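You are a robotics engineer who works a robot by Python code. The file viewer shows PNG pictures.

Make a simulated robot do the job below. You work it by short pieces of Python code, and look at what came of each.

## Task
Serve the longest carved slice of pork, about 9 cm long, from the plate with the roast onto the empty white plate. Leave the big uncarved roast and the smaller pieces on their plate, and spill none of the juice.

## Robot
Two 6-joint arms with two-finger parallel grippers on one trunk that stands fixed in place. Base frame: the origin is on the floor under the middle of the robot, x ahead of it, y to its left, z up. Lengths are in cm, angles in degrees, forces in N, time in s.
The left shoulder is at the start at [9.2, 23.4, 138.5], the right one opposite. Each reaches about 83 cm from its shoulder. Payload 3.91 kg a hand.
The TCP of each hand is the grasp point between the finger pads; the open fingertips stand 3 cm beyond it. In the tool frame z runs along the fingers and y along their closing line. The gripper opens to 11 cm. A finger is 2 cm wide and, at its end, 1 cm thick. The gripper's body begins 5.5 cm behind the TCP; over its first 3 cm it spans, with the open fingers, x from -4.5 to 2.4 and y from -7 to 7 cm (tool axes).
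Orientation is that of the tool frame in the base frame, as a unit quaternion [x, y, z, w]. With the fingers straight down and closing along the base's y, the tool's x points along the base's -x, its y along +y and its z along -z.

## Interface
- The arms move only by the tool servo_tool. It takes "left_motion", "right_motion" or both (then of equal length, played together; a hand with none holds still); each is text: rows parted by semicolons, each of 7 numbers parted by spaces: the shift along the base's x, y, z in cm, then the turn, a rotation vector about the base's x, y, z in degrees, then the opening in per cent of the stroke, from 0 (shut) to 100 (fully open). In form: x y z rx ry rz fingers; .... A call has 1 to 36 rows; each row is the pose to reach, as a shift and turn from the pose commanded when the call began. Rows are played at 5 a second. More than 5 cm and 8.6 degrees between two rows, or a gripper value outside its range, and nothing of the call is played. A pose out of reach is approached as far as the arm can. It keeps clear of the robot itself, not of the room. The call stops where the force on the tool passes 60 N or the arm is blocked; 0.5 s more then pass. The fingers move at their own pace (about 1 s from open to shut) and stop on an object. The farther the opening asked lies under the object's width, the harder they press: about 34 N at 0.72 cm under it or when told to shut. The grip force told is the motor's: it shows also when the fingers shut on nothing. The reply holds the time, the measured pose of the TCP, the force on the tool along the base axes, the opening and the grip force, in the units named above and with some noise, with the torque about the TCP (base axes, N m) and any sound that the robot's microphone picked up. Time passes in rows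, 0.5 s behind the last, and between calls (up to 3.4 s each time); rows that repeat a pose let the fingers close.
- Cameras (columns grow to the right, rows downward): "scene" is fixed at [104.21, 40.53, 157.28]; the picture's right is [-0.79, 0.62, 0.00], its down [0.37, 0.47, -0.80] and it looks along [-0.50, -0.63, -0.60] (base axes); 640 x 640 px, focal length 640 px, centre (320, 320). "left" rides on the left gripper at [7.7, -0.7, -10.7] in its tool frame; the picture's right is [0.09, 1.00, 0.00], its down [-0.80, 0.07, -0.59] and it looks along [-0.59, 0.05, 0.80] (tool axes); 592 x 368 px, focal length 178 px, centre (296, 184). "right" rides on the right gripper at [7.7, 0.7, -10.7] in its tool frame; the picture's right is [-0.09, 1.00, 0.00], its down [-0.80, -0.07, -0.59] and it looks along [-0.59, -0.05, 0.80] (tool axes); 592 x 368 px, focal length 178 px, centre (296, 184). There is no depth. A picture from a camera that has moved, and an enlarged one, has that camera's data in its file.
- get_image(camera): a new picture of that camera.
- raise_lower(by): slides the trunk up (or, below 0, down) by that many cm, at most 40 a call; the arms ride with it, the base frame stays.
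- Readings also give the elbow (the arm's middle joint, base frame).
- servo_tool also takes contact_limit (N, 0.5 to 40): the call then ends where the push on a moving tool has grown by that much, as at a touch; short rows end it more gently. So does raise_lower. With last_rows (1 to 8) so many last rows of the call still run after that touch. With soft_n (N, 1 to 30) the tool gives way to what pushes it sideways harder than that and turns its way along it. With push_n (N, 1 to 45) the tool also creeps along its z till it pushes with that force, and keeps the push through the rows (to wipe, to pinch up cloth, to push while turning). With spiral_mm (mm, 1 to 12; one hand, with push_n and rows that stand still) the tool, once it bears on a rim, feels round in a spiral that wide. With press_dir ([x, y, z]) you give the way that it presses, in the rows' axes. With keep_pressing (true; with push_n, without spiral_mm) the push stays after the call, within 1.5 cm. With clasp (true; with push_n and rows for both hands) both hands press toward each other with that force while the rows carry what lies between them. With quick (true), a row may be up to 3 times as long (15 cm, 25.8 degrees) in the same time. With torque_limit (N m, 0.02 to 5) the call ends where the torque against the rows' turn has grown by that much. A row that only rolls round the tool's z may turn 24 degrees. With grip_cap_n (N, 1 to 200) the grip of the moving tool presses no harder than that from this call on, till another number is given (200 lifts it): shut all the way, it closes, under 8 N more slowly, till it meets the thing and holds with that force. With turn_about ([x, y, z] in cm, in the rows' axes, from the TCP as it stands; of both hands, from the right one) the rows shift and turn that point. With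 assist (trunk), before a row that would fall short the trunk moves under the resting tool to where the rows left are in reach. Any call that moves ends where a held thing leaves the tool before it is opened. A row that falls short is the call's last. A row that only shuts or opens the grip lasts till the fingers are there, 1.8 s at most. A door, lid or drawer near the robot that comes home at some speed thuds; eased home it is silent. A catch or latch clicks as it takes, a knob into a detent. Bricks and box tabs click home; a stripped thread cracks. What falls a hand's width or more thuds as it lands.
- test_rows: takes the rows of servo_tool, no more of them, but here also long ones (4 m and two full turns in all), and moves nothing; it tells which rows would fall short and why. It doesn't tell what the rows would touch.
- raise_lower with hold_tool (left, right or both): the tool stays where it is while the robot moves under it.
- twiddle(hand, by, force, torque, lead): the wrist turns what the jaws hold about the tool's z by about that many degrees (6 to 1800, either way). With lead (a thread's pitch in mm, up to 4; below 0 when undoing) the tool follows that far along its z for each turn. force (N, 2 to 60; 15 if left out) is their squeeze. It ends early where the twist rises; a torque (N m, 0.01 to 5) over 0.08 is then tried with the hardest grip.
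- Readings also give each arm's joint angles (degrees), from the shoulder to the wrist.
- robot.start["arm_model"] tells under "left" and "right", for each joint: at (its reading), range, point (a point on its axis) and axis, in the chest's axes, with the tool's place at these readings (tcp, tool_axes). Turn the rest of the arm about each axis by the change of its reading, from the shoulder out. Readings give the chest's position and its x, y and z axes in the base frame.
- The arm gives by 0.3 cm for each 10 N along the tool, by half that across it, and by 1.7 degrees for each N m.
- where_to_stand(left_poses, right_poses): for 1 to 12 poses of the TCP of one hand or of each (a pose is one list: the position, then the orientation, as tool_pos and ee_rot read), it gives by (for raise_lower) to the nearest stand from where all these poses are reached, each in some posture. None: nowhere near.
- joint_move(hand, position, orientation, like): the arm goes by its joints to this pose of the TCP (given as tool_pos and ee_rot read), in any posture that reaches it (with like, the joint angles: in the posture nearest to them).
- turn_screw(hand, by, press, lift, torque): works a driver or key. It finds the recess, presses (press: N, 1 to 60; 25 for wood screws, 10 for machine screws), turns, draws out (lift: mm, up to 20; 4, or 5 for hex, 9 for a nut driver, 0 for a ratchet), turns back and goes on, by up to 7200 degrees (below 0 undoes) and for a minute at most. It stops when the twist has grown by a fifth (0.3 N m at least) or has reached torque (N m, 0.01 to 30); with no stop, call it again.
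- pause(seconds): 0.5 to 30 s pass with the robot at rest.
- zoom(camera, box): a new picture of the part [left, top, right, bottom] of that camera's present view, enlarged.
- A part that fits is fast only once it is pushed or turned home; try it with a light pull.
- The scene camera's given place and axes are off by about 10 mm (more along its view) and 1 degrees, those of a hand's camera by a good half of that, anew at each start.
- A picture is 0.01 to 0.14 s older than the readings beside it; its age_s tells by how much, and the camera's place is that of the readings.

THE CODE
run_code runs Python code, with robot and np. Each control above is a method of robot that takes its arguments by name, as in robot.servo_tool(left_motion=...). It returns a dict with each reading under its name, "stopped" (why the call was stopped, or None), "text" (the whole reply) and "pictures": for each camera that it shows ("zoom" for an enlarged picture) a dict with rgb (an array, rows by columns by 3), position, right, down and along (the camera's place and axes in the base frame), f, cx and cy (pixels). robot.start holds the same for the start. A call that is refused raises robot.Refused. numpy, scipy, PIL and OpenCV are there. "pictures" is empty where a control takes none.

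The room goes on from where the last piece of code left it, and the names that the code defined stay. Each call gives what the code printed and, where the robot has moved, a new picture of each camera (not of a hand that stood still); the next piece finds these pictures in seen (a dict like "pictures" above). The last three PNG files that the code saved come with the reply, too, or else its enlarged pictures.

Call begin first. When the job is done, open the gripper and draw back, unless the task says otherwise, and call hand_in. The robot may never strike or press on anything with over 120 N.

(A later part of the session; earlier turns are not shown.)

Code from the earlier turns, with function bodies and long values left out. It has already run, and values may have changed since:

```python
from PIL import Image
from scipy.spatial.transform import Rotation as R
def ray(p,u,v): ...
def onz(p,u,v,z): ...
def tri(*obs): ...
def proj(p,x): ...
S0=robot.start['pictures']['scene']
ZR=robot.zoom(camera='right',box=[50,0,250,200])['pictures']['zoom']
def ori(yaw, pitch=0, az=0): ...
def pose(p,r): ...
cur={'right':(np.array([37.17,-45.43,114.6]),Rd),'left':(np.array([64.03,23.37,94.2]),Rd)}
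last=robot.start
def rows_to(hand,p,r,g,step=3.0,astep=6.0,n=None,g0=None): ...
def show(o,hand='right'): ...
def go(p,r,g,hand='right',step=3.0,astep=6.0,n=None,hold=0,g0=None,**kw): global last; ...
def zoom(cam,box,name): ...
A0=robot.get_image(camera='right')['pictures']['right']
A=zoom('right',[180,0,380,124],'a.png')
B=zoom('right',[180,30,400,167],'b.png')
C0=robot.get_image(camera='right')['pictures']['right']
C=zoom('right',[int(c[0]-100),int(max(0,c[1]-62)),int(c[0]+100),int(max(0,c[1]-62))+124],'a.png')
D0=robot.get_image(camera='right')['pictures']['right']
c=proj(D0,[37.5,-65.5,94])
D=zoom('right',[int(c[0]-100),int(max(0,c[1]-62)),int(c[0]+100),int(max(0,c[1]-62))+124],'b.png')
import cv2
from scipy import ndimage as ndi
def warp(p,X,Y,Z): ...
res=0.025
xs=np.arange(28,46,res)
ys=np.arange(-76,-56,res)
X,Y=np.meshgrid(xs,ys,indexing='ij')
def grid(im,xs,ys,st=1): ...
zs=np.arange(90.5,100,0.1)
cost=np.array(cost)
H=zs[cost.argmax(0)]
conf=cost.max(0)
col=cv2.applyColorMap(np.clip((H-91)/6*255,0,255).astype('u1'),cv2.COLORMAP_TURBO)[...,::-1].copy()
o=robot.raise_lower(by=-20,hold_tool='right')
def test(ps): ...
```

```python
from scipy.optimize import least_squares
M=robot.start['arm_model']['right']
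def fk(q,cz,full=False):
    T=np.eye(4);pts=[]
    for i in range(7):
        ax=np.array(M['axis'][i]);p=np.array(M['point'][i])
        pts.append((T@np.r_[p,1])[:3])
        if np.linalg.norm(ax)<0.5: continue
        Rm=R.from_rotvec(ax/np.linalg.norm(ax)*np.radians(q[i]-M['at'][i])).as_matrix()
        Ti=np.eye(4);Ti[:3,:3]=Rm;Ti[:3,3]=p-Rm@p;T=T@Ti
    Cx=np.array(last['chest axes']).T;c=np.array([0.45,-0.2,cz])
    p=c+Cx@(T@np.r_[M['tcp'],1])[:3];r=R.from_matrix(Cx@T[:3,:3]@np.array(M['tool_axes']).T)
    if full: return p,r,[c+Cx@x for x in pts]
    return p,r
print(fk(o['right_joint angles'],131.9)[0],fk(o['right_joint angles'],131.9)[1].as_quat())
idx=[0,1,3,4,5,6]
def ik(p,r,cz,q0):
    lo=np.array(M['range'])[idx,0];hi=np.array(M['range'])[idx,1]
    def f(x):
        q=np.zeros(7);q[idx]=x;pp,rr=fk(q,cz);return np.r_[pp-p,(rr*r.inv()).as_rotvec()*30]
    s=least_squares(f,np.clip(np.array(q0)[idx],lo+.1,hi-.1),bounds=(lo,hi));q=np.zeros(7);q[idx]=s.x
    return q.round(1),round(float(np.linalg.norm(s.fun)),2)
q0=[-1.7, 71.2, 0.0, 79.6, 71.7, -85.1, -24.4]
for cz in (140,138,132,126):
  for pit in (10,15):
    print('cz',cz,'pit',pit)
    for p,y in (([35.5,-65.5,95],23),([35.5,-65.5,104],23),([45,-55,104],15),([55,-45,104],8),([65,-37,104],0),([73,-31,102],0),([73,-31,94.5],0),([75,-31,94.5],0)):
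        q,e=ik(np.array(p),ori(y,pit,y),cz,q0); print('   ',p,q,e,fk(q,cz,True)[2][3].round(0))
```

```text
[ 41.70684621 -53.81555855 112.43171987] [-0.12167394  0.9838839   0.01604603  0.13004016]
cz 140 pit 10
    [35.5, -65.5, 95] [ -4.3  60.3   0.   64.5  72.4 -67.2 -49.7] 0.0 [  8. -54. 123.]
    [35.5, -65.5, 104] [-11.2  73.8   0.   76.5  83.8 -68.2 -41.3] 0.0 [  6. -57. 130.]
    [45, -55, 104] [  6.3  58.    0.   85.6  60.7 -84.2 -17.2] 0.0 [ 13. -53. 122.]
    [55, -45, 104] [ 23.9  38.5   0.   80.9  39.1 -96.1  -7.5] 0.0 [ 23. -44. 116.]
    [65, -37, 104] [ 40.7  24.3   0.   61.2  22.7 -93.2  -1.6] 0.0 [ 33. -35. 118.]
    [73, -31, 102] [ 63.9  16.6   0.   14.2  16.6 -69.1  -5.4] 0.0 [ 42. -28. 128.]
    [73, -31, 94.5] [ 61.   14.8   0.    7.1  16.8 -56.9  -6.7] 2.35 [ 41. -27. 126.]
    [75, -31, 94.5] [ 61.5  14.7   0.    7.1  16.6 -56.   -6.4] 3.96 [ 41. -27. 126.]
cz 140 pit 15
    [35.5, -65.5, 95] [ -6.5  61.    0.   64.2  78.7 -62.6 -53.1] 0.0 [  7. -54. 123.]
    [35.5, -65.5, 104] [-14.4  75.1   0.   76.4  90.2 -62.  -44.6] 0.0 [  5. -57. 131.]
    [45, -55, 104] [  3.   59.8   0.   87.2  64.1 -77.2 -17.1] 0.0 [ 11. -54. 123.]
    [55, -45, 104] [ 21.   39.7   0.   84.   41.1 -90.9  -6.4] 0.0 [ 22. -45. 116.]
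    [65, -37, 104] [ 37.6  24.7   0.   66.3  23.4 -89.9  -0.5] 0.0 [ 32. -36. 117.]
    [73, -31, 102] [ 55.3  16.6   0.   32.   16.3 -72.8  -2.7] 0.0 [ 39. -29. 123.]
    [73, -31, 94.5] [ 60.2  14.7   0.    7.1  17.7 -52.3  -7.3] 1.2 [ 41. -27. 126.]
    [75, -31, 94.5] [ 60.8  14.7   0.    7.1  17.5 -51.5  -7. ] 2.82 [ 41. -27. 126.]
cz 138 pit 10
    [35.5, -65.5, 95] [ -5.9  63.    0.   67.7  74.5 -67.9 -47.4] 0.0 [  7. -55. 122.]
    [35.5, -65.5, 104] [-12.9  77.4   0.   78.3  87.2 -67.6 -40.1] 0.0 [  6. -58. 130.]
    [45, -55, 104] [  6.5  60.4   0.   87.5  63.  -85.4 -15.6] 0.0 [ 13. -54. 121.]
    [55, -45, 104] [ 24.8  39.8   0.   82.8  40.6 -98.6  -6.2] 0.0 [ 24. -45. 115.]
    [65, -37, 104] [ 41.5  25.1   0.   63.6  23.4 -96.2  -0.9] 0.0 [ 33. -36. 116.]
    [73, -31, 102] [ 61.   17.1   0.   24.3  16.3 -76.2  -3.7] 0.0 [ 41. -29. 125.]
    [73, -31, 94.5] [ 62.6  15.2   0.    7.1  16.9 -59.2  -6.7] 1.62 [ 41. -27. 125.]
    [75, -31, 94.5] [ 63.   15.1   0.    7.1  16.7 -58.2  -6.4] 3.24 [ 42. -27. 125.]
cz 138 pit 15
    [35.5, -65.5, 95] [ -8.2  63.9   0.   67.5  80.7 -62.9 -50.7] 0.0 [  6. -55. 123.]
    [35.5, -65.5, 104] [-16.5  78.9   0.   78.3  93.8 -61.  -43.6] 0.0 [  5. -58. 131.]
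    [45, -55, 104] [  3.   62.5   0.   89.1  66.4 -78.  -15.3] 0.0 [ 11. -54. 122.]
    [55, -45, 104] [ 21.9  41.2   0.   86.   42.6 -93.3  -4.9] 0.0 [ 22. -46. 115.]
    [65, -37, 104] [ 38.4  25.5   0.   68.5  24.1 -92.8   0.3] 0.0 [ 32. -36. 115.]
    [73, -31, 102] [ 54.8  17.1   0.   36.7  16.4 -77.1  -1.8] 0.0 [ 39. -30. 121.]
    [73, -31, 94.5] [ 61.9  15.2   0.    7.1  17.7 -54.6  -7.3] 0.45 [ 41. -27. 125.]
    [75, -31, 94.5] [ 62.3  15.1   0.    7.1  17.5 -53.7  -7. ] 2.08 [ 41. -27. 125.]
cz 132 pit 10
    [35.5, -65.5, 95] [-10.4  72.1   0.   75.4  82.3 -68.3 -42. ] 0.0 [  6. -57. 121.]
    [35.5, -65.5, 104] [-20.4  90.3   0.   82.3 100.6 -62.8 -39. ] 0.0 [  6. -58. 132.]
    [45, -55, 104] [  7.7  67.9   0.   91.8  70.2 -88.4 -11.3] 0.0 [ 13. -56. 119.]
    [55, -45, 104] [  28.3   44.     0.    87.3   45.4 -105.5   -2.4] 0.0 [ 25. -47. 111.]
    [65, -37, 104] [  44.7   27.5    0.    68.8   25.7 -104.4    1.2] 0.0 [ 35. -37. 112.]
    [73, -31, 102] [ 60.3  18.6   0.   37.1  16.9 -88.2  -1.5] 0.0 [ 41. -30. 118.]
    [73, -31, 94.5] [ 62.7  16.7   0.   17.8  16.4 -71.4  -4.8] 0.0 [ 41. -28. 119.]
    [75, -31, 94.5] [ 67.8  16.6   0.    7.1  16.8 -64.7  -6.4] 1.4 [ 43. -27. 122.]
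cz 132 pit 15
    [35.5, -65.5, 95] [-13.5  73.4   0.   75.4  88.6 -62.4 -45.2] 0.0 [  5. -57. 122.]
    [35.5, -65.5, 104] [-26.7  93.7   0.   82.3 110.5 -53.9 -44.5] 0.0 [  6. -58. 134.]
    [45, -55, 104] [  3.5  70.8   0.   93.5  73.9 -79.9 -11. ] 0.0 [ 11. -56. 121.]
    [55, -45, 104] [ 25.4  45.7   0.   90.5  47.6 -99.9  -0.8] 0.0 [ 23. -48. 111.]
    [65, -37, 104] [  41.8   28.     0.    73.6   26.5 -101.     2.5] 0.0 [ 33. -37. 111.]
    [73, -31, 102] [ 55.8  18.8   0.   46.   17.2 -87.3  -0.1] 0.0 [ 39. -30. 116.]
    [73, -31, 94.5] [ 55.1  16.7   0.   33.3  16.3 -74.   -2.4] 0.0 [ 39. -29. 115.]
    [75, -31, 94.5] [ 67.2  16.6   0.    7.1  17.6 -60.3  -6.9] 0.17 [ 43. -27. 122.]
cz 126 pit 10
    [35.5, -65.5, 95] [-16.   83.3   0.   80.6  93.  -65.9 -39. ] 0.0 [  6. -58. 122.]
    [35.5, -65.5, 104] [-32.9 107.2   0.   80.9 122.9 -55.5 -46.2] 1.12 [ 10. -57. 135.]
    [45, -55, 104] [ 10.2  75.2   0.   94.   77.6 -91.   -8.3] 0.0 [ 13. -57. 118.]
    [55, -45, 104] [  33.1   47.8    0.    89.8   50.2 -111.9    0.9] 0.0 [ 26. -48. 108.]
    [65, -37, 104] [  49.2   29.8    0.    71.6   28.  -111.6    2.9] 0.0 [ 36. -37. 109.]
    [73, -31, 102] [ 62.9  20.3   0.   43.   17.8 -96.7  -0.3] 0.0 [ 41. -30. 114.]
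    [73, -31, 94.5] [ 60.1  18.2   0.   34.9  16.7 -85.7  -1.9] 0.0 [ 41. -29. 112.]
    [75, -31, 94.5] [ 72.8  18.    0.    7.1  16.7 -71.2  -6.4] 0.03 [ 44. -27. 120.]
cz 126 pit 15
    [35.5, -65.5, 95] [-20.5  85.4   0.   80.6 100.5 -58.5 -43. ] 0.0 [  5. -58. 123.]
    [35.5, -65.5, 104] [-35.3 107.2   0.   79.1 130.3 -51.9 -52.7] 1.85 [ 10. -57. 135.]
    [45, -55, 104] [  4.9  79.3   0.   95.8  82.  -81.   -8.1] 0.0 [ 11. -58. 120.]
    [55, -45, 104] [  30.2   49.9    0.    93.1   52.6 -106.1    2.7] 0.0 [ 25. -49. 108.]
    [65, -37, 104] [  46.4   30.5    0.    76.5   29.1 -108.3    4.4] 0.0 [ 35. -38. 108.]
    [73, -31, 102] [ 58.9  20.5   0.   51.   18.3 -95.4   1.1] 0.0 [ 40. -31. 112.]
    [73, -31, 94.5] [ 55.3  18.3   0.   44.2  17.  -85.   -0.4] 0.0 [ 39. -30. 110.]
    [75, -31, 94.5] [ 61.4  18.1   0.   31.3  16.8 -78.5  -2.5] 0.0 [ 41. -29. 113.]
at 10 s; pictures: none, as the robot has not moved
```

```python
cur['right']=(np.array([42.1,-54.1,112.1]),ori(14,15,14))
o=go([52,-46,109],ori(8,15,8),100)
o=go([66,-35,107],ori(0,10,0),100)
E=robot.get_image(camera='right')['pictures']['right']
Image.fromarray(E['rgb']).resize((1184,736),Image.LANCZOS).save('a.png')
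o=go([72,-30,104],ori(0,10,0),100)
F=robot.get_image(camera='right')['pictures']['right']
Image.fromarray(F['rgb']).resize((1184,736),Image.LANCZOS).save('b.png')
```

```text
t 12.3 stop None pos [51.9, -45.95, 108.88] rot [-0.069, 0.989, 0.01, 0.13] F [0.0, 0.4, -0.1] T [0.04, 0.03, -0.02] w 10.99 gf 0.1 q [22.8, 56.0, 0.0, 100.0, 59.3, -102.0, 6.6] elbow [20.29, -51.77, 115.37] chest [0.7, -0.21, 131.79]
t 14.0 stop None pos [65.73, -34.98, 107.1] rot [-0.001, 0.996, 0.0, 0.089] F [0.1, -0.7, -0.2] T [0.04, -0.01, 0.0] w 10.99 gf 0.0 q [47.4, 26.3, 0.0, 72.2, 24.9, -109.6, 3.6] elbow [35.84, -35.92, 113.4] chest [0.74, -0.16, 131.8]
t 15.2 stop None pos [71.93, -29.94, 104.11] rot [-0.001, 0.996, 0.001, 0.088] F [0.6, 0.6, -0.3] T [0.0, 0.0, 0.0] w 10.99 gf 0.1 q [56.8, 18.5, 0.0, 50.3, 17.1, -97.0, 1.5] elbow [39.94, -30.34, 116.34] chest [0.74, 0.02, 131.88]
at 15 s; pictures: scene, right, a.png, b.png
```

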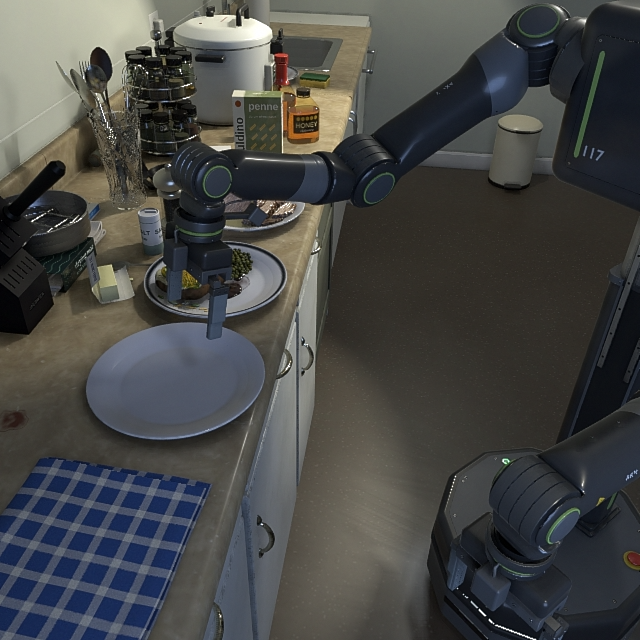

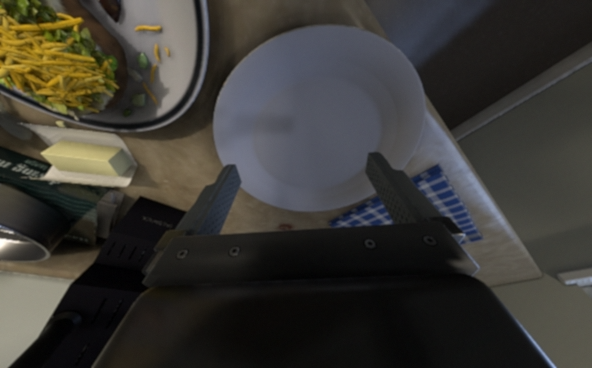

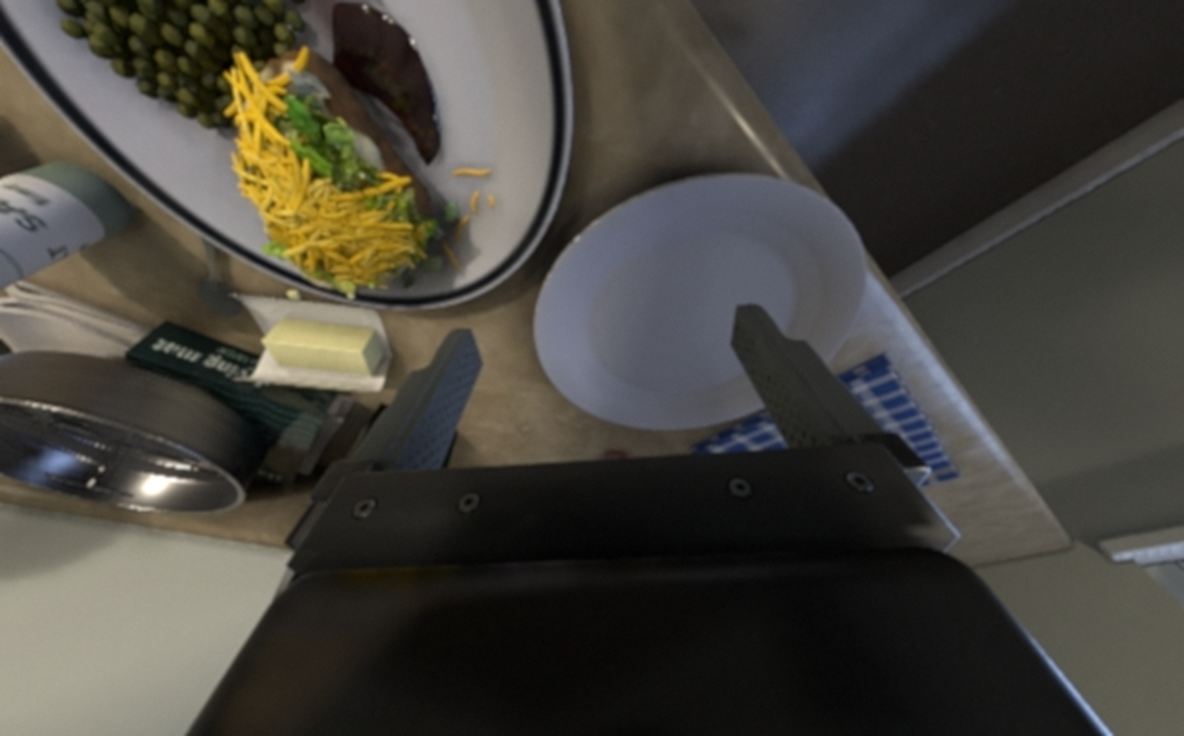

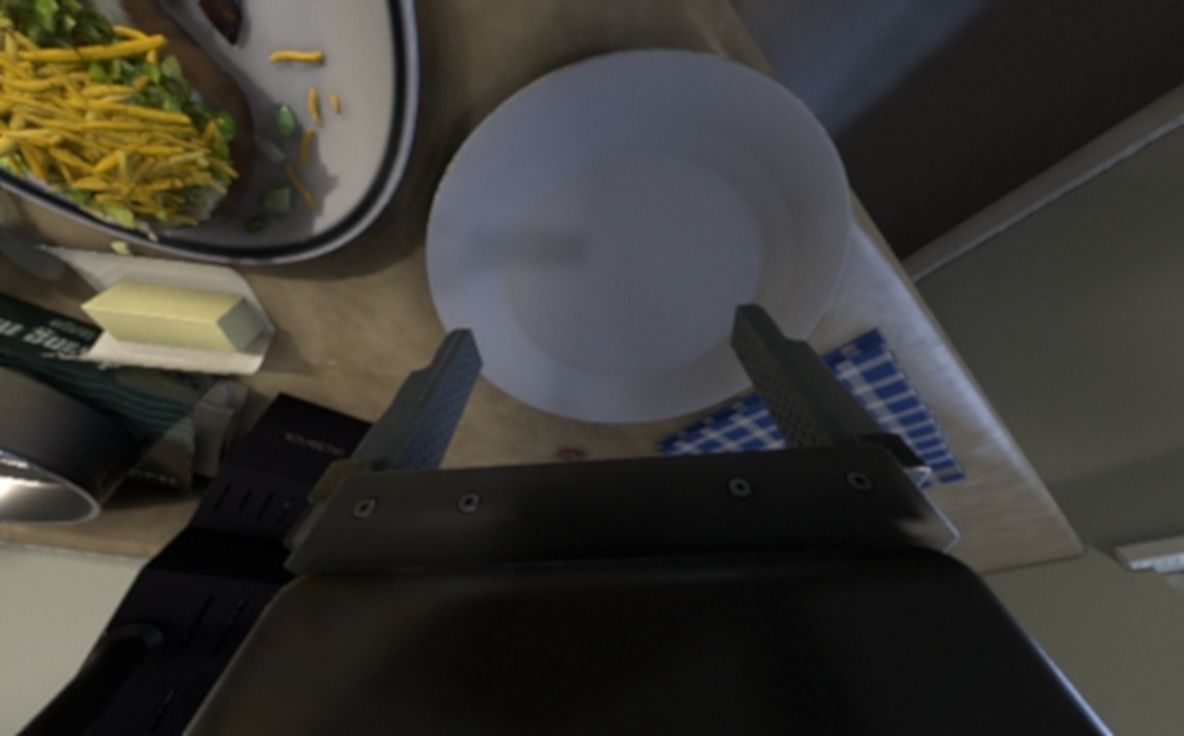

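```python
ptsE=[(535,320),(575,238),(650,187),(730,174),(800,186),(850,225),(866,270),(850,328),(670,429),(600,417),(550,378)]
ptsF=[(428,240),(455,157),(530,85),(650,50),(750,68),(820,122),(850,200),(835,285),(720,402),(630,422),(540,411),(436,305)]
def f(x):
    r=[]
    for p,pts in ((E,ptsE),(F,ptsF)):
        for u,v in pts: r.append(np.linalg.norm(onz(p,u/2,v/2,x[2])[:2]-x[:2])-x[3])
    return r
s=least_squares(f,[76,-31,93,13]);print(s.x,np.abs(s.fun).max())
print('knot',tri((E,616/2,456/2),(F,570/2,455/2),(S0,13,420)))
print('cheese',tri((E,472/2,172/2),(F,297/2,57/2)))
print('cloth corner',tri((E,885/2,356/2),(F,877/2,331/2),(S0,211,484)))
for u,v in [(762,250),(640,378),(503,270),(660,152)]: print(onz(F,u/2,v/2,91.5))
G1=zoom('right',[200,120,420,257],'a.png'); o1=robot.pause(seconds=0.5)
o=go([72,-30,104],ori(0,10,0),25,hold=5)
G2=zoom('right',[250,125,350,187],'b.png'); o2=o
def tool2base(o,x): return np.array(o['right_tool_pos'])+R.from_quat(o['right_ee_rot']).apply(x)
for G,oo in ((G1,o1),(G2,o2)):
    w=oo['right_grip_width']/2
    print(w)
    for y in (-w-1,-w,w,w+1):
        print(y,[proj(G,tool2base(oo,[x,y,3])).round(0) for x in (1,-1)])
```

```text
[ 77.03574325 -27.53145614  94.31363309  12.87103278] 0.29151951156235434
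knot (array([ 98.57, -34.69,  92.7 ]), [0.5, 0.37, 0.83])
cheese (array([ 63.22, -41.7 ,  92.93]), [0.07, 0.07])
cloth corner (array([82.38, -8.7 , 92.72]), [0.32, 0.23, 0.51])
[ 75.10878982 -18.73588964  91.5       ]
[ 87.02619344 -26.65241957  91.5       ]
[ 74.97381916 -36.15362507  91.5       ]
[ 68.70469726 -25.78405115  91.5       ]
t 18.5 stop None pos [72.0, -29.88, 104.15] rot [-0.002, 0.996, 0.0, 0.085] F [-0.1, 0.1, 0.4] T [0.04, -0.04, -0.02] w 2.73 gf 0.1 q [57.1, 18.5, 0.0, 49.7, 17.1, -97.0, 1.4] elbow [39.89, -30.09, 116.52] chest [0.76, 0.05, 131.88]
5.495
-6.495 [array([ 56., 102.]), array([ 75., 154.])]
-5.495 [array([ 86., 100.]), array([103., 152.])]
5.495 [array([434.,  73.]), array([426., 128.])]
6.495 [array([467.,  70.]), array([457., 126.])]
1.365
-2.365 [array([110., 168.]), array([134., 285.])]
-1.365 [array([180., 162.]), array([198., 280.])]
1.365 [array([371., 146.]), array([376., 266.])]
2.365 [array([443., 140.]), array([442., 261.])]
at 19 s; pictures: scene, right, a.png, b.png
```

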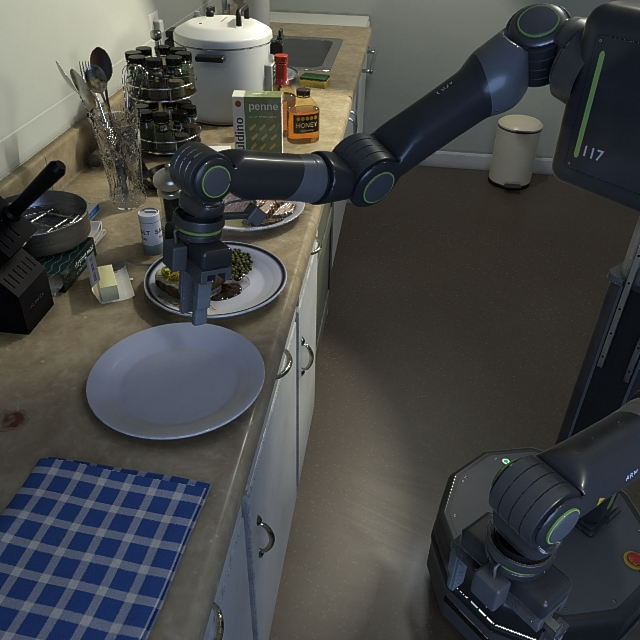

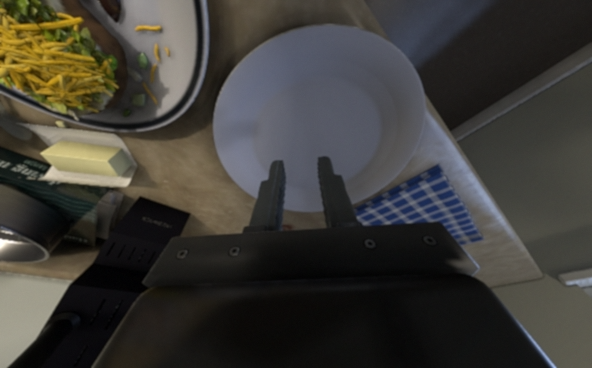

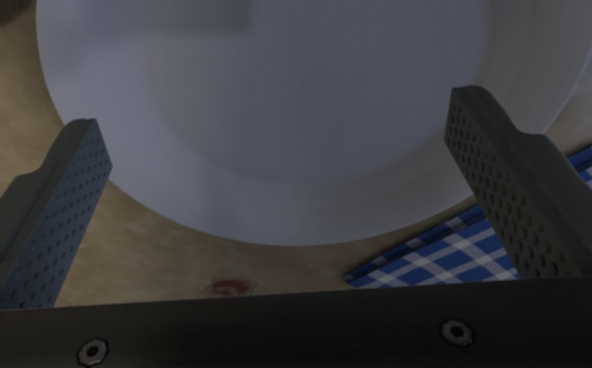

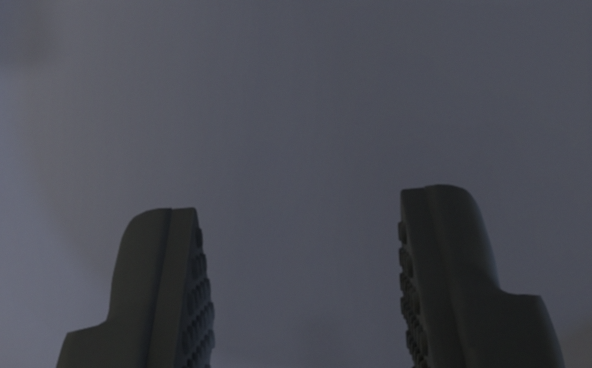

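```python
o=go([64,-36,107],ori(0,10,0),25)
o=robot.raise_lower(by=6,hold_tool='right');show(o)
o=go([50,-50,108],ori(14,5,14),25)
views=[]
def grab(tag=None):
    o=robot.pause(seconds=0.5)
    p=robot.get_image(camera='right')['pictures']['right']
    c=proj(p,[36,-68,94]); l=int(np.clip(c[0]-130,0,592-260));t=int(np.clip(c[1]-81,0,368-162))
    z=robot.zoom(camera='right',box=[l,t,l+260,t+162])['pictures']['zoom']
    views.append((o,p,z)); return z
for p,r in (([38,-60,107],ori(40,0)),([37,-64,106],ori(20,-10,20)),([36,-64,105],ori(-5,0)),([31,-66,105],ori(20,10,20)),([36,-65,104],ori(23,15,23))):
    go(p,r,25); z=grab()
Image.fromarray(np.vstack([np.hstack([views[0][2]['rgb'],views[1][2]['rgb']]),np.hstack([views[2][2]['rgb'],views[3][2]['rgb']])])).save('a.png')
Image.fromarray(z['rgb']).save('b.png')
```

```text
t 19.9 stop None pos [63.7, -35.83, 107.08] rot [-0.002, 0.996, 0.0, 0.085] F [-0.8, 0.8, 0.5] T [0.03, -0.01, 0.01] w 2.73 gf 0.0 q [44.2, 28.5, 0.0, 77.9, 27.9, -112.1, 5.1] elbow [34.31, -37.34, 112.3] chest [0.74, 0.02, 131.88]
t 21.6 stop None pos [63.68, -35.86, 106.99] rot [-0.002, 0.996, 0.0, 0.085] F [0.8, 0.4, -0.5] T [-0.01, -0.01, 0.03] w 2.73 gf 0.1 q [39.9, 26.0, 0.0, 74.5, 25.0, -104.7, 2.9] elbow [32.43, -36.58, 115.6] chest [0.74, -0.13, 137.66]
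t 23.5 stop None pos [49.53, -49.76, 107.98] rot [-0.122, 0.992, 0.007, 0.044] F [0.6, -0.5, 0.5] T [-0.02, -0.02, -0.06] w 2.73 gf 0.1 q [19.5, 52.9, 0.0, 89.9, 54.7, -103.5, -8.9] elbow [19.55, -50.84, 118.56] chest [0.64, -0.06, 137.81]
t 25.4 stop None pos [37.6, -59.92, 107.11] rot [-0.341, 0.94, 0.0, -0.001] F [0.0, 0.1, 0.3] T [0.0, 0.01, 0.03] w 2.73 gf 0.0 q [-5.3, 76.1, 0.0, 91.0, 75.9, -84.9, -40.3] elbow [8.43, -57.47, 129.16] chest [0.55, -0.26, 137.78]
t 27.2 stop None pos [36.56, -63.86, 106.05] rot [-0.172, 0.981, -0.014, -0.09] F [-0.3, -1.1, -0.8] T [-0.01, 0.03, 0.03] w 2.73 gf 0.1 q [2.3, 70.6, 0.0, 80.5, 65.7, -98.0, -28.6] elbow [10.96, -56.39, 126.14] chest [0.54, -0.28, 137.78]
t 29.1 stop None pos [35.51, -63.87, 105.1] rot [0.043, 0.999, 0.001, 0.0] F [0.2, 0.4, 0.3] T [0.05, -0.03, 0.02] w 2.73 gf 0.0 q [-8.8, 77.0, 0.0, 83.9, 78.1, -80.0, -3.2] elbow [6.97, -57.65, 129.87] chest [0.46, -0.3, 137.72]
t 31.7 stop None pos [30.54, -65.77, 105.14] rot [-0.171, 0.982, 0.015, 0.084] F [0.1, -0.6, 0.8] T [0.03, 0.02, -0.03] w 2.73 gf 0.1 q [-37.5, 94.0, 0.0, 85.9, 108.3, -46.6, -40.6] elbow [4.67, -58.47, 140.43] chest [0.46, -0.3, 137.72]
t 33.1 stop None pos [35.63, -64.63, 104.24] rot [-0.197, 0.972, 0.027, 0.126] F [-0.2, 0.1, -0.3] T [-0.01, -0.02, 0.0] w 2.73 gf 0.0 q [-20.0, 81.8, 0.0, 82.2, 95.7, -58.1, -40.9] elbow [4.83, -58.09, 132.89] chest [0.59, -0.26, 137.68]
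at 34 s; pictures: scene, right, left, a.png, b.png
```

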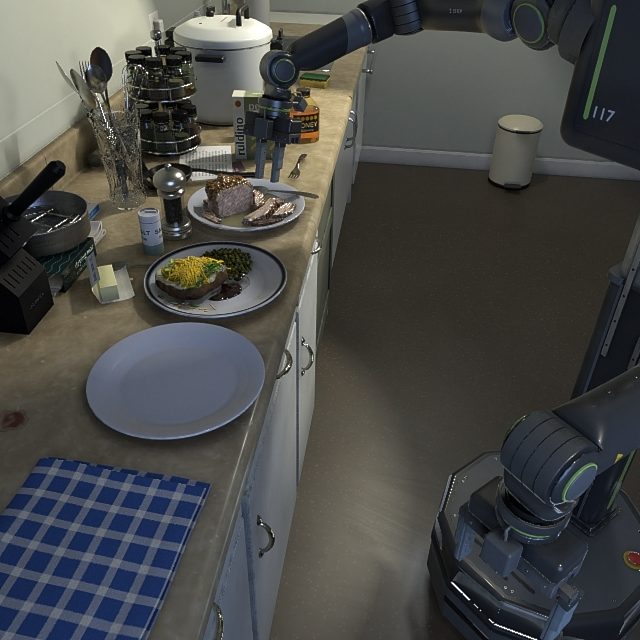

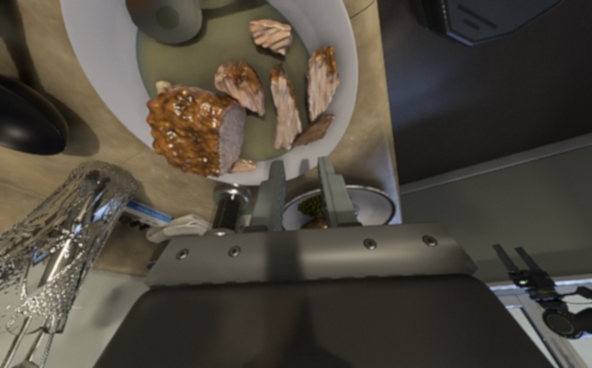

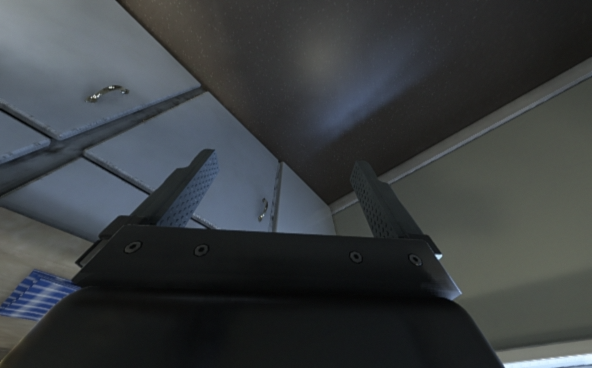

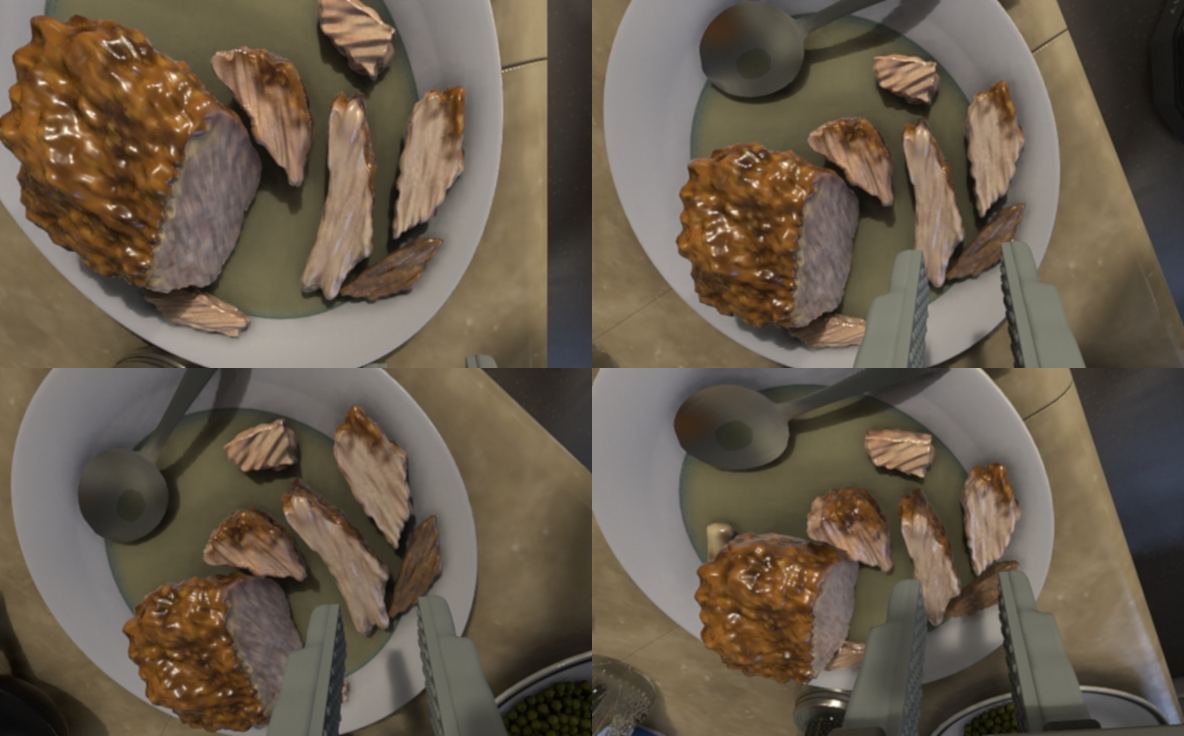

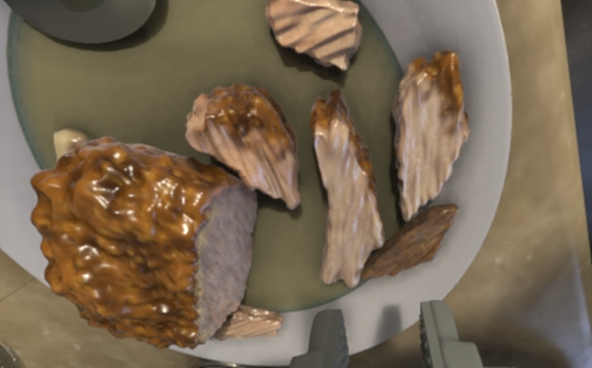

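```python
ims=[A,B,C,D,ZR]+[v[2] for v in views]+[A0,C0,D0]+[v[1] for v in views]
vid=[0,1,2,3,4,5,6,7,8,9,0,2,3,5,6,7,8,9]
sift=cv2.SIFT_create(contrastThreshold=0.015)
feats=[]
for k,p in enumerate(ims):
    rs=0.05 if k<10 else 0.1
    x0,x1,y0,y1=((22,50,-84,-55) if k<10 else (15,70,-105,-40))
    xs_=np.arange(x0,x1,rs);ys_=np.arange(y0,y1,rs);X_,Y_=np.meshgrid(xs_,ys_,indexing='ij')
    im,m=warp(p,X_,Y_,93.5)
    m=ndi.binary_erosion(m,iterations=6)
    kp,de=sift.detectAndCompute(cv2.cvtColor(im,cv2.COLOR_RGB2GRAY),m.astype('u1')*255)
    W=np.array([[x0+k_.pt[1]*rs,y0+k_.pt[0]*rs,93.5] for k_ in kp]); uv=np.array([proj(p,w) for w in W])
    feats.append((W,uv,de))
pairs=[]
bf=cv2.BFMatcher()
for i in range(len(ims)):
    for j in range(i):
        if (i<10)!=(j<10) or vid[i]==vid[j]: continue
        for m,n in bf.knnMatch(feats[i][2],feats[j][2],k=2):
            if m.distance<0.7*n.distance:
                a=feats[i][1][m.queryIdx];b=feats[j][1][m.trainIdx]
                x,e=tri((ims[i],*a),(ims[j],*b))
                if e[0]<0.3 and 90<x[2]<101: pairs.append((i,j,a,b))
print(len(pairs))
def corr(p,x,dv=None):
    Rc=np.array([p['right'],p['down'],p['along']]).T
    u,_,vt=np.linalg.svd(Rc);Rc=u@vt
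    pos=p['position']+Rc@x[3:6]
    Rn=Rc@R.from_rotvec(np.radians(x[:3])).as_matrix()
    if dv is not None:
        pos=pos+dv[3:];Rn=R.from_rotvec(np.radians(dv[:3])).as_matrix()@Rn
    q=dict(p);q.update(position=pos,right=Rn[:,0],down=Rn[:,1],along=Rn[:,2]);return q
I=np.array([p[0] for p in pairs]);J=np.array([p[1] for p in pairs])
def nrm(k,uv): p=ims[k];return [(uv[0]-p['cx'])/p['f'],(uv[1]-p['cy'])/p['f'],1]
NA=np.array([nrm(p[0],p[2]) for p in pairs]);NB=np.array([nrm(p[1],p[3]) for p in pairs])
fobs=[(G1,o1,[1,-5.6,3],(95,119)),(G1,o1,[-1,-5.6,3],(112,165)),(G1,o1,[1,5.6,3],(452,88)),(G1,o1,[-1,5.6,3],(444,138)),(G2,o2,[1,-1.47,3],(195,208)),(G2,o2,[1,1.47,3],(402,190))]
def resid(x,usef=True):
    cs=[corr(p,x,x[8+6*vid[k]:14+6*vid[k]]) for k,p in enumerate(ims)]
    Rs=np.array([np.array([c['right'],c['down'],c['along']]).T for c in cs]);Ps=np.array([c['position'] for c in cs])
    da=np.einsum('nij,nj->ni',Rs[I],NA);db=np.einsum('nij,nj->ni',Rs[J],NB)
    n=np.cross(da,db);n/=np.linalg.norm(n,axis=1)[:,None]
    e=((Ps[I]-Ps[J])*n).sum(1)/np.where(I<10,0.06,0.12)
    e=np.sign(e)*np.sqrt(np.log1p(e*e))
    dv=x[8:].reshape(-1,6)
    r=[e,x[:3]/0.6,x[3:6]/0.4,(dv[:,:3]/0.1).ravel(),(dv[:,3:]/0.05).ravel(),x[6:8]/0.15]
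    if usef:
        for G,oo,pt,uv in fobs:
            pt=np.array(pt,float);pt[0]*=1+x[6];pt[2]+=x[7]
            r.append((proj(corr(G,x),tool2base(oo,pt))-uv)/G['f']*16/0.06)
    return np.concatenate(r)
for usef in (False,True):
    s=least_squares(resid,np.zeros(68),args=(usef,))
    cov=np.linalg.inv(s.jac.T@s.jac)
    print(s.x[:8].round(2),np.sqrt(np.diag(cov))[:8].round(2),s.cost,s.fun[-12:].round(1))
XC=s.x
```

```text
7122
[-0.17 -0.43  0.05 -0.45 -0.68  0.12  0.    0.  ] [0.14 0.13 0.13 0.1  0.1  0.14 0.15 0.15] 742.9377549188458 [ 0.6 -0.7 -0.2 -0.1 -0.5  1.5  0.8  1.1  0.1 -0.5  0.   0. ]
[-0.17 -0.48  0.19 -0.26 -0.61  0.15 -0.1   0.09] [0.14 0.13 0.12 0.04 0.07 0.1  0.03 0.11] 750.4321000527307 [ 0.2  0.2 -0.6 -0.2 -0.5  1.5 -0.4  1.   1.2 -0.9  1.2 -0.9]
at 34 s; pictures: none, as the robot has not moved
```

```python
cs=[corr(p,XC,XC[8+6*vid[k]:14+6*vid[k]]) for k,p in enumerate(ims)]
cA,cB,cC,cD=cs[:4]
for n,a,b in (('top tip',(277,80),(254,116)),('bot L',(299,347),(274,349)),('right bump',(353,262),(328,281)),('2nd tip',(374,226),(351,248)),('left tip',(248,223),(222,249))):
    print(n,tri((cA,*a),(cB,*b)))
res=0.025
xs=np.arange(28,46,res);ys=np.arange(-76,-56,res)
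X,Y=np.meshgrid(xs,ys,indexing='ij')
use=[cs[k] for k in (0,1,2,3,5,6,7,9)]
zs=np.arange(90.5,101,0.1);cost=[]
for z in zs:
    ws=[warp(p,X,Y,z) for p in use];gs=[]
    for im,m in ws:
        g=im.astype('f4').mean(-1); g=cv2.GaussianBlur(g,(0,0),1.5); g=g-cv2.GaussianBlur(g,(0,0),8); g=g/np.sqrt(cv2.GaussianBlur(g*g,(0,0),8)+2); gs.append(g*m)
    sm=sum(gs);sq=sum(g*g for g in gs);nn=sum(m.astype('f4') for _,m in ws)
    cost.append(cv2.GaussianBlur(((sm*sm-sq)/np.maximum(nn*(nn-1),6)).astype('f4'),(0,0),7))
cost=np.array(cost);H=zs[cost.argmax(0)];conf=cost.max(0)
col=cv2.applyColorMap(np.clip((H-91)/6*255,0,255).astype('u1'),cv2.COLORMAP_TURBO)[...,::-1].copy();col[conf<0.15]=0
Image.fromarray(grid(col,xs,ys)).save('b.png')
Image.fromarray(grid(warp(cs[0],X,Y,94.3)[0],xs,ys)).save('a.png')
print('    ',np.arange(-72,-58,1.0))
for x in range(31,45):
    print(x,np.array([H[int((x-28)/res),int((y+76)/res)] if conf[int((x-28)/res),int((y+76)/res)]>0.15 else 0 for y in np.arange(-72,-58,1.0)]).round(1))
# counter height and plate
cE,cF=corr(E,XC),corr(F,XC)
def f(x):
    r=[]
    for p,pts in ((cE,ptsE),(cF,ptsF)):
        for u,v in pts: r.append(np.linalg.norm(onz(p,u/2,v/2,x[2])[:2]-x[:2])-x[3])
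    return r
s=least_squares(f,[76,-31,93,13]);print(s.x,np.abs(s.fun).max())
print('crack',tri((cs[5],502,70),(cs[6],1030-592,52),(cs[8],1026-592,420-368)))
```

```text
top tip (array([ 31.94, -67.46,  92.85]), [0.03, 0.03])
bot L (array([ 42.04, -65.61,  92.61]), [0.0, 0.0])
right bump (array([ 37.65, -63.56,  93.67]), [0.01, 0.01])
2nd tip (array([ 36.15, -62.83,  93.38]), [0.03, 0.03])
left tip (array([ 36.81, -68.25,  94.06]), [0.02, 0.02])
     [-72. -71. -70. -69. -68. -67. -66. -65. -64. -63. -62. -61. -60. -59.]
31 [90.5 96.6 92.8 93.1 93.  92.2 93.9 94.2 94.2 94.  93.5 93.  93.5 91.2]
32 [ 0.   0.  91.8 92.1 92.  95.  94.4 93.7 94.1 94.  93.8 94.3 94.4 92.7]
33 [ 99.3  94.9  93.5   0.   94.8  94.9  94.7  93.7  94.2  93.9  93.9  95.9 100.9  93.5]
34 [95.1 94.9 94.4 93.5 94.5 94.7 94.3 94.8 94.  93.9 93.8 94.4 90.6 93.8]
35 [95.1 95.1 95.9 94.3 95.2 94.6 94.4 94.3 92.5 93.8 93.5 93.5 94.  94.2]
36 [97.7 94.4 94.7 94.2 93.9 94.  94.3 94.1 94.2 93.4 93.5 93.5 94.  94.5]
37 [97.8 95.4 93.3 93.6 93.7 93.6 94.2 94.  94.  92.2 93.3 93.4 93.8 90.5]
38 [98.3 96.5 92.6 92.5 92.2 93.  94.  93.9 93.9 93.3 93.2 93.5 93.3 94.3]
39 [98.7 96.5 92.5 91.5 91.8  0.  93.9 93.9 93.4 93.4 93.  92.9 92.5 94.1]
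40 [ 97.6  96.4  92.6   0.    0.    0.   93.7  93.6  93.3  93.7  92.9  92.4 100.9  93.9]
41 [98.1 94.5 92.6  0.   0.   0.  93.4 93.4 93.2 92.5 92.2  0.   0.  93.7]
42 [ 97.8  94.2  92.6  99.3  98.8   0.  100.9  92.5  92.7  92.    0.    0.   94.2  93.4]
43 [ 98.1  94.4  92.6   0.  100.4 100.3 100.7   0.   92.3  97.9   0.    0.   93.8  96.9]
44 [ 96.9 100.9  92.7  99.2  95.5   0.    0.   92.3  91.6  97.    0.    0.   93.8  91.4]
[ 76.82004649 -28.00482471  93.78711555  12.88933375] 0.2780836348161042
crack (array([ 27.35, -62.64,  91.77]), [0.15, 0.07, 0.18])
at 34 s; pictures: b.png, a.png
```

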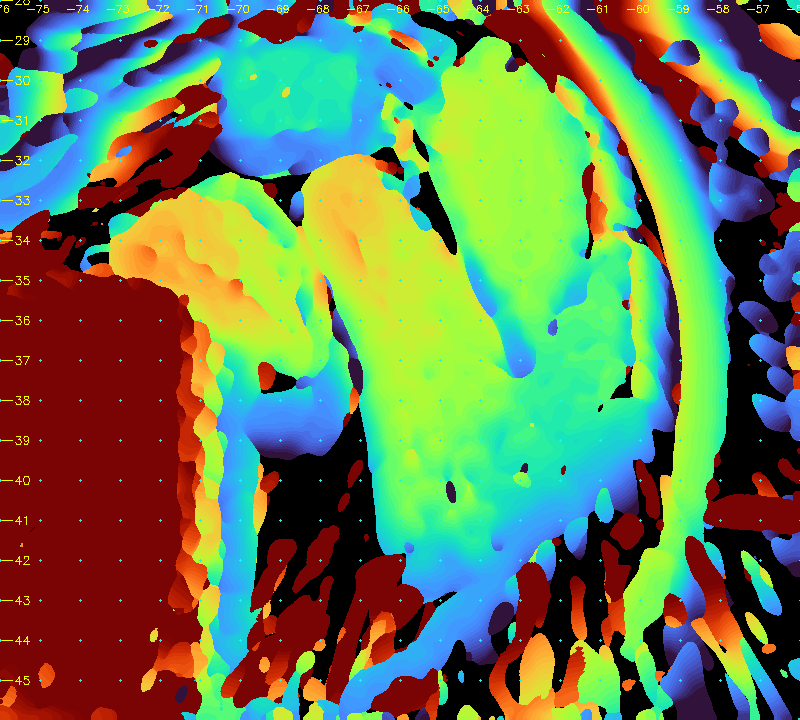

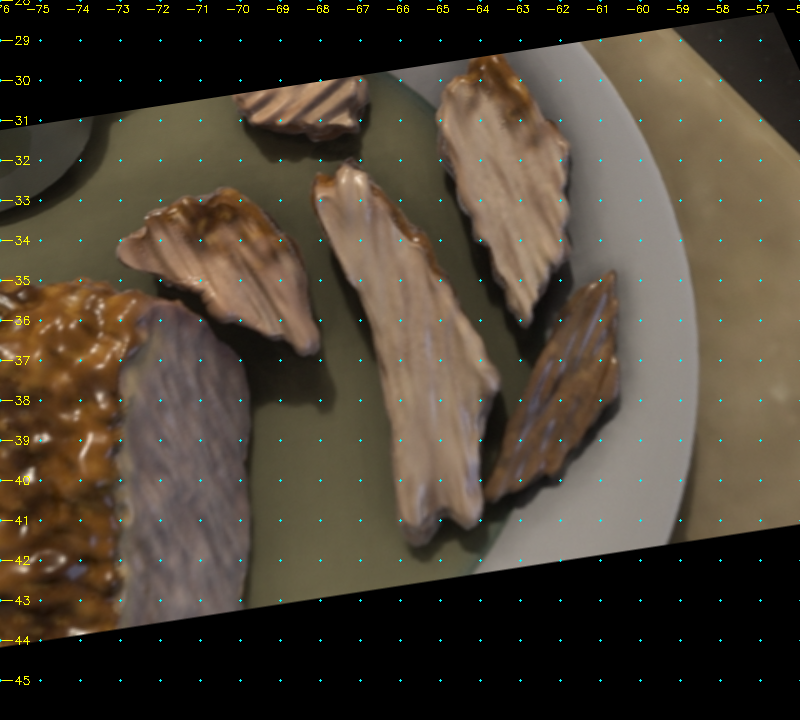

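```python
def foot(c,yaw,w,name,cam):
    rs=0.0125;xs_=np.arange(32,42,rs);ys_=np.arange(-70.5,-60.5,rs);X_,Y_=np.meshgrid(xs_,ys_,indexing='ij')
    im=grid(warp(cam,X_,Y_,94.0)[0],xs_,ys_)
    a=np.array([np.cos(np.radians(yaw)),np.sin(np.radians(yaw))]);n=np.array([-a[1],a[0]])
    for sg in (1,-1):
        P=[np.array(c[:2])+sg*n*t+a*s_ for t,s_ in ((w/2,-1),(w/2,1),(w/2+1,1),(w/2+1,-1))]
        cv2.polylines(im,[np.array([[(p[1]-ys_[0])/rs,(p[0]-xs_[0])/rs] for p in P]).astype('i4')],True,(0,255,0),1)
    Image.fromarray(im).save(name)
yaw=24;gc=np.array([36.35,-65.42,93.6])
foot(gc,yaw,2.65,'a.png',cs[2])
rg=ori(yaw,15,yaw);zt=rg.apply([0,0,1]);print(zt)
def tcp_for(tipz): return gc+zt*((tipz-gc[2])/zt[2]-3)
def sync(sec=0.5):
    global last
    o=robot.pause(seconds=sec);last=o
    cur['right']=(np.array(o['right_tool_pos']),R.from_quat(o['right_ee_rot']));return o
sync()
o=go(tcp_for(98),rg,24.3,step=1.5)
sync();o=go(tcp_for(95.6),rg,24.3,step=1.0,hold=2)
o=sync();show(o);print(tcp_for(95.6),rg.as_quat())
K=zoom('right',[235,90,365,171],'b.png')
```

```text
[ 0.23644296  0.10527119 -0.96592583]
t 35.6 stop None pos [34.61, -66.46, 100.85] rot [-0.207, 0.97, 0.027, 0.128] F [0.4, 0.1, 0.0] T [0.0, 0.02, 0.01] w 2.73 gf 0.0 q [-17.1, 75.8, 0.0, 75.7, 92.8, -59.8, -48.3] elbow [4.52, -57.39, 129.4] chest [0.37, -0.37, 137.74]
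t 37.2 stop None pos [35.12, -65.86, 98.35] rot [-0.207, 0.97, 0.027, 0.128] F [0.5, 0.3, 0.4] T [-0.03, -0.03, 0.01] w 2.73 gf 0.1 q [-13.6, 70.9, 0.0, 73.6, 87.5, -61.4, -48.7] elbow [4.97, -56.51, 126.41] chest [0.39, -0.36, 137.74]
t 37.7 stop None pos [35.12, -65.87, 98.37] rot [-0.207, 0.97, 0.027, 0.128] F [-0.1, -0.1, -0.3] T [0.02, 0.01, 0.0] w 2.73 gf 0.0 q [-13.7, 70.9, 0.0, 73.6, 87.5, -61.4, -48.7] elbow [4.97, -56.51, 126.41] chest [0.38, -0.36, 137.74]
[ 35.15110358 -65.95378308  98.49777748] [-0.20613298  0.96977941  0.02713792  0.12767388]
at 38 s; pictures: scene, right, a.png, b.png
```

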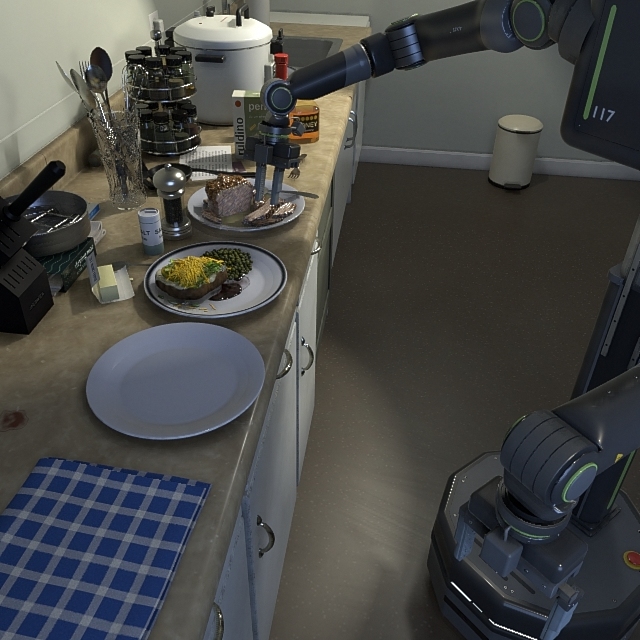

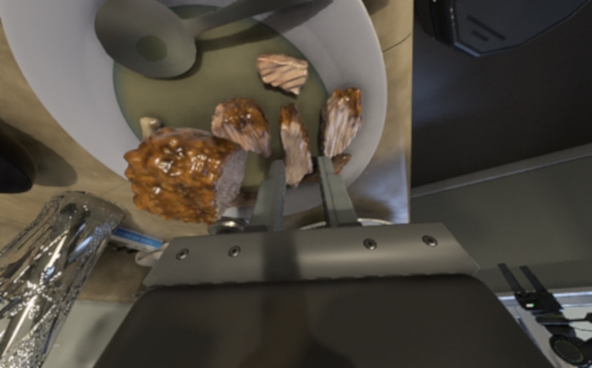

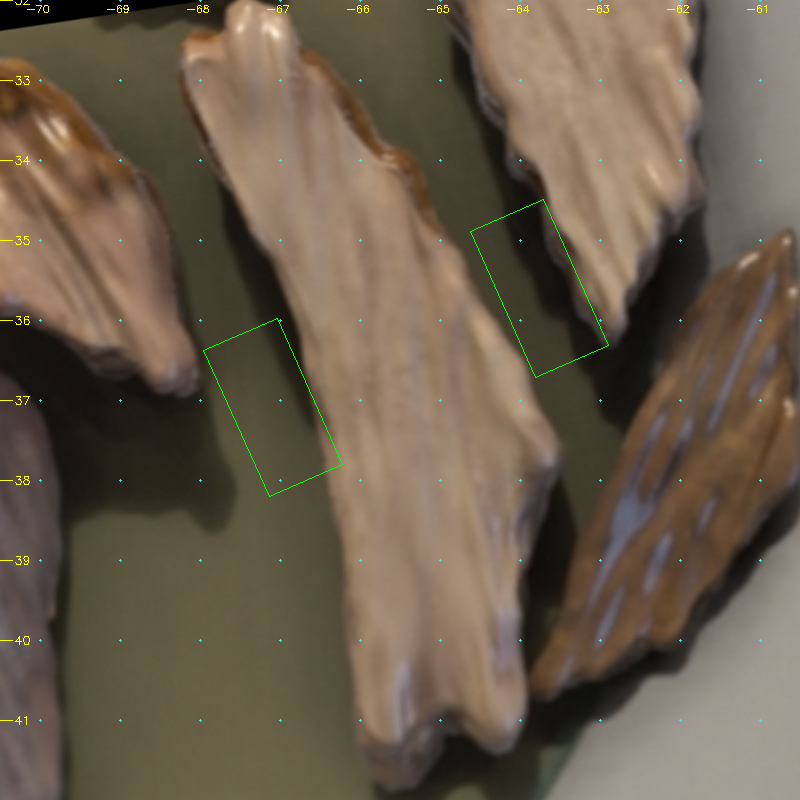

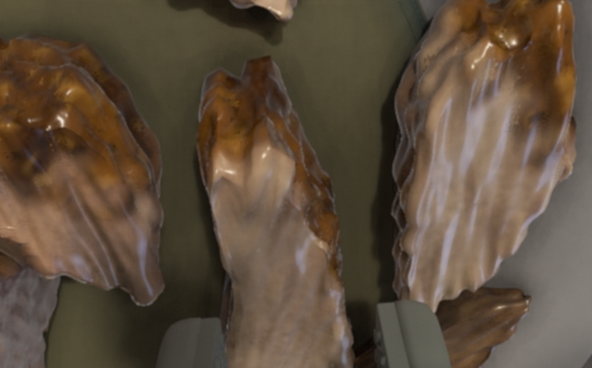

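```python
def overlay(cam,o,name,zsl=(94.2,92.7),dy=0):
    c=corr(cam,XC);im=cv2.resize(cam['rgb'],None,fx=2,fy=2,interpolation=cv2.INTER_CUBIC)
    w=o['right_grip_width']/2
    for z,colr in zip((None,)+tuple(zsl),((255,255,0),(0,255,0),(0,255,255))):
        tip=tool2base(o,[0,0,3]);s_=0 if z is None else (z-tip[2])/zt[2]
        for sg in (1,-1):
            P=[proj(c,tool2base(o,[x,sg*y+(0 if z is None else dy),3+s_]))*2 for x,y in ((1,w),(-1,w),(-1,w+1),(1,w+1))]
            cv2.polylines(im,[np.array(P).astype('i4')],True,colr,1)
    Image.fromarray(im).save(name)
K=robot.zoom(camera='right',box=[240,110,360,185])['pictures']['zoom']
overlay(K,o,'a.png')
ZS2=zoom('scene',[215,160,321,266],'b.png')
```

```text
at 38 s; pictures: a.png, b.png
```

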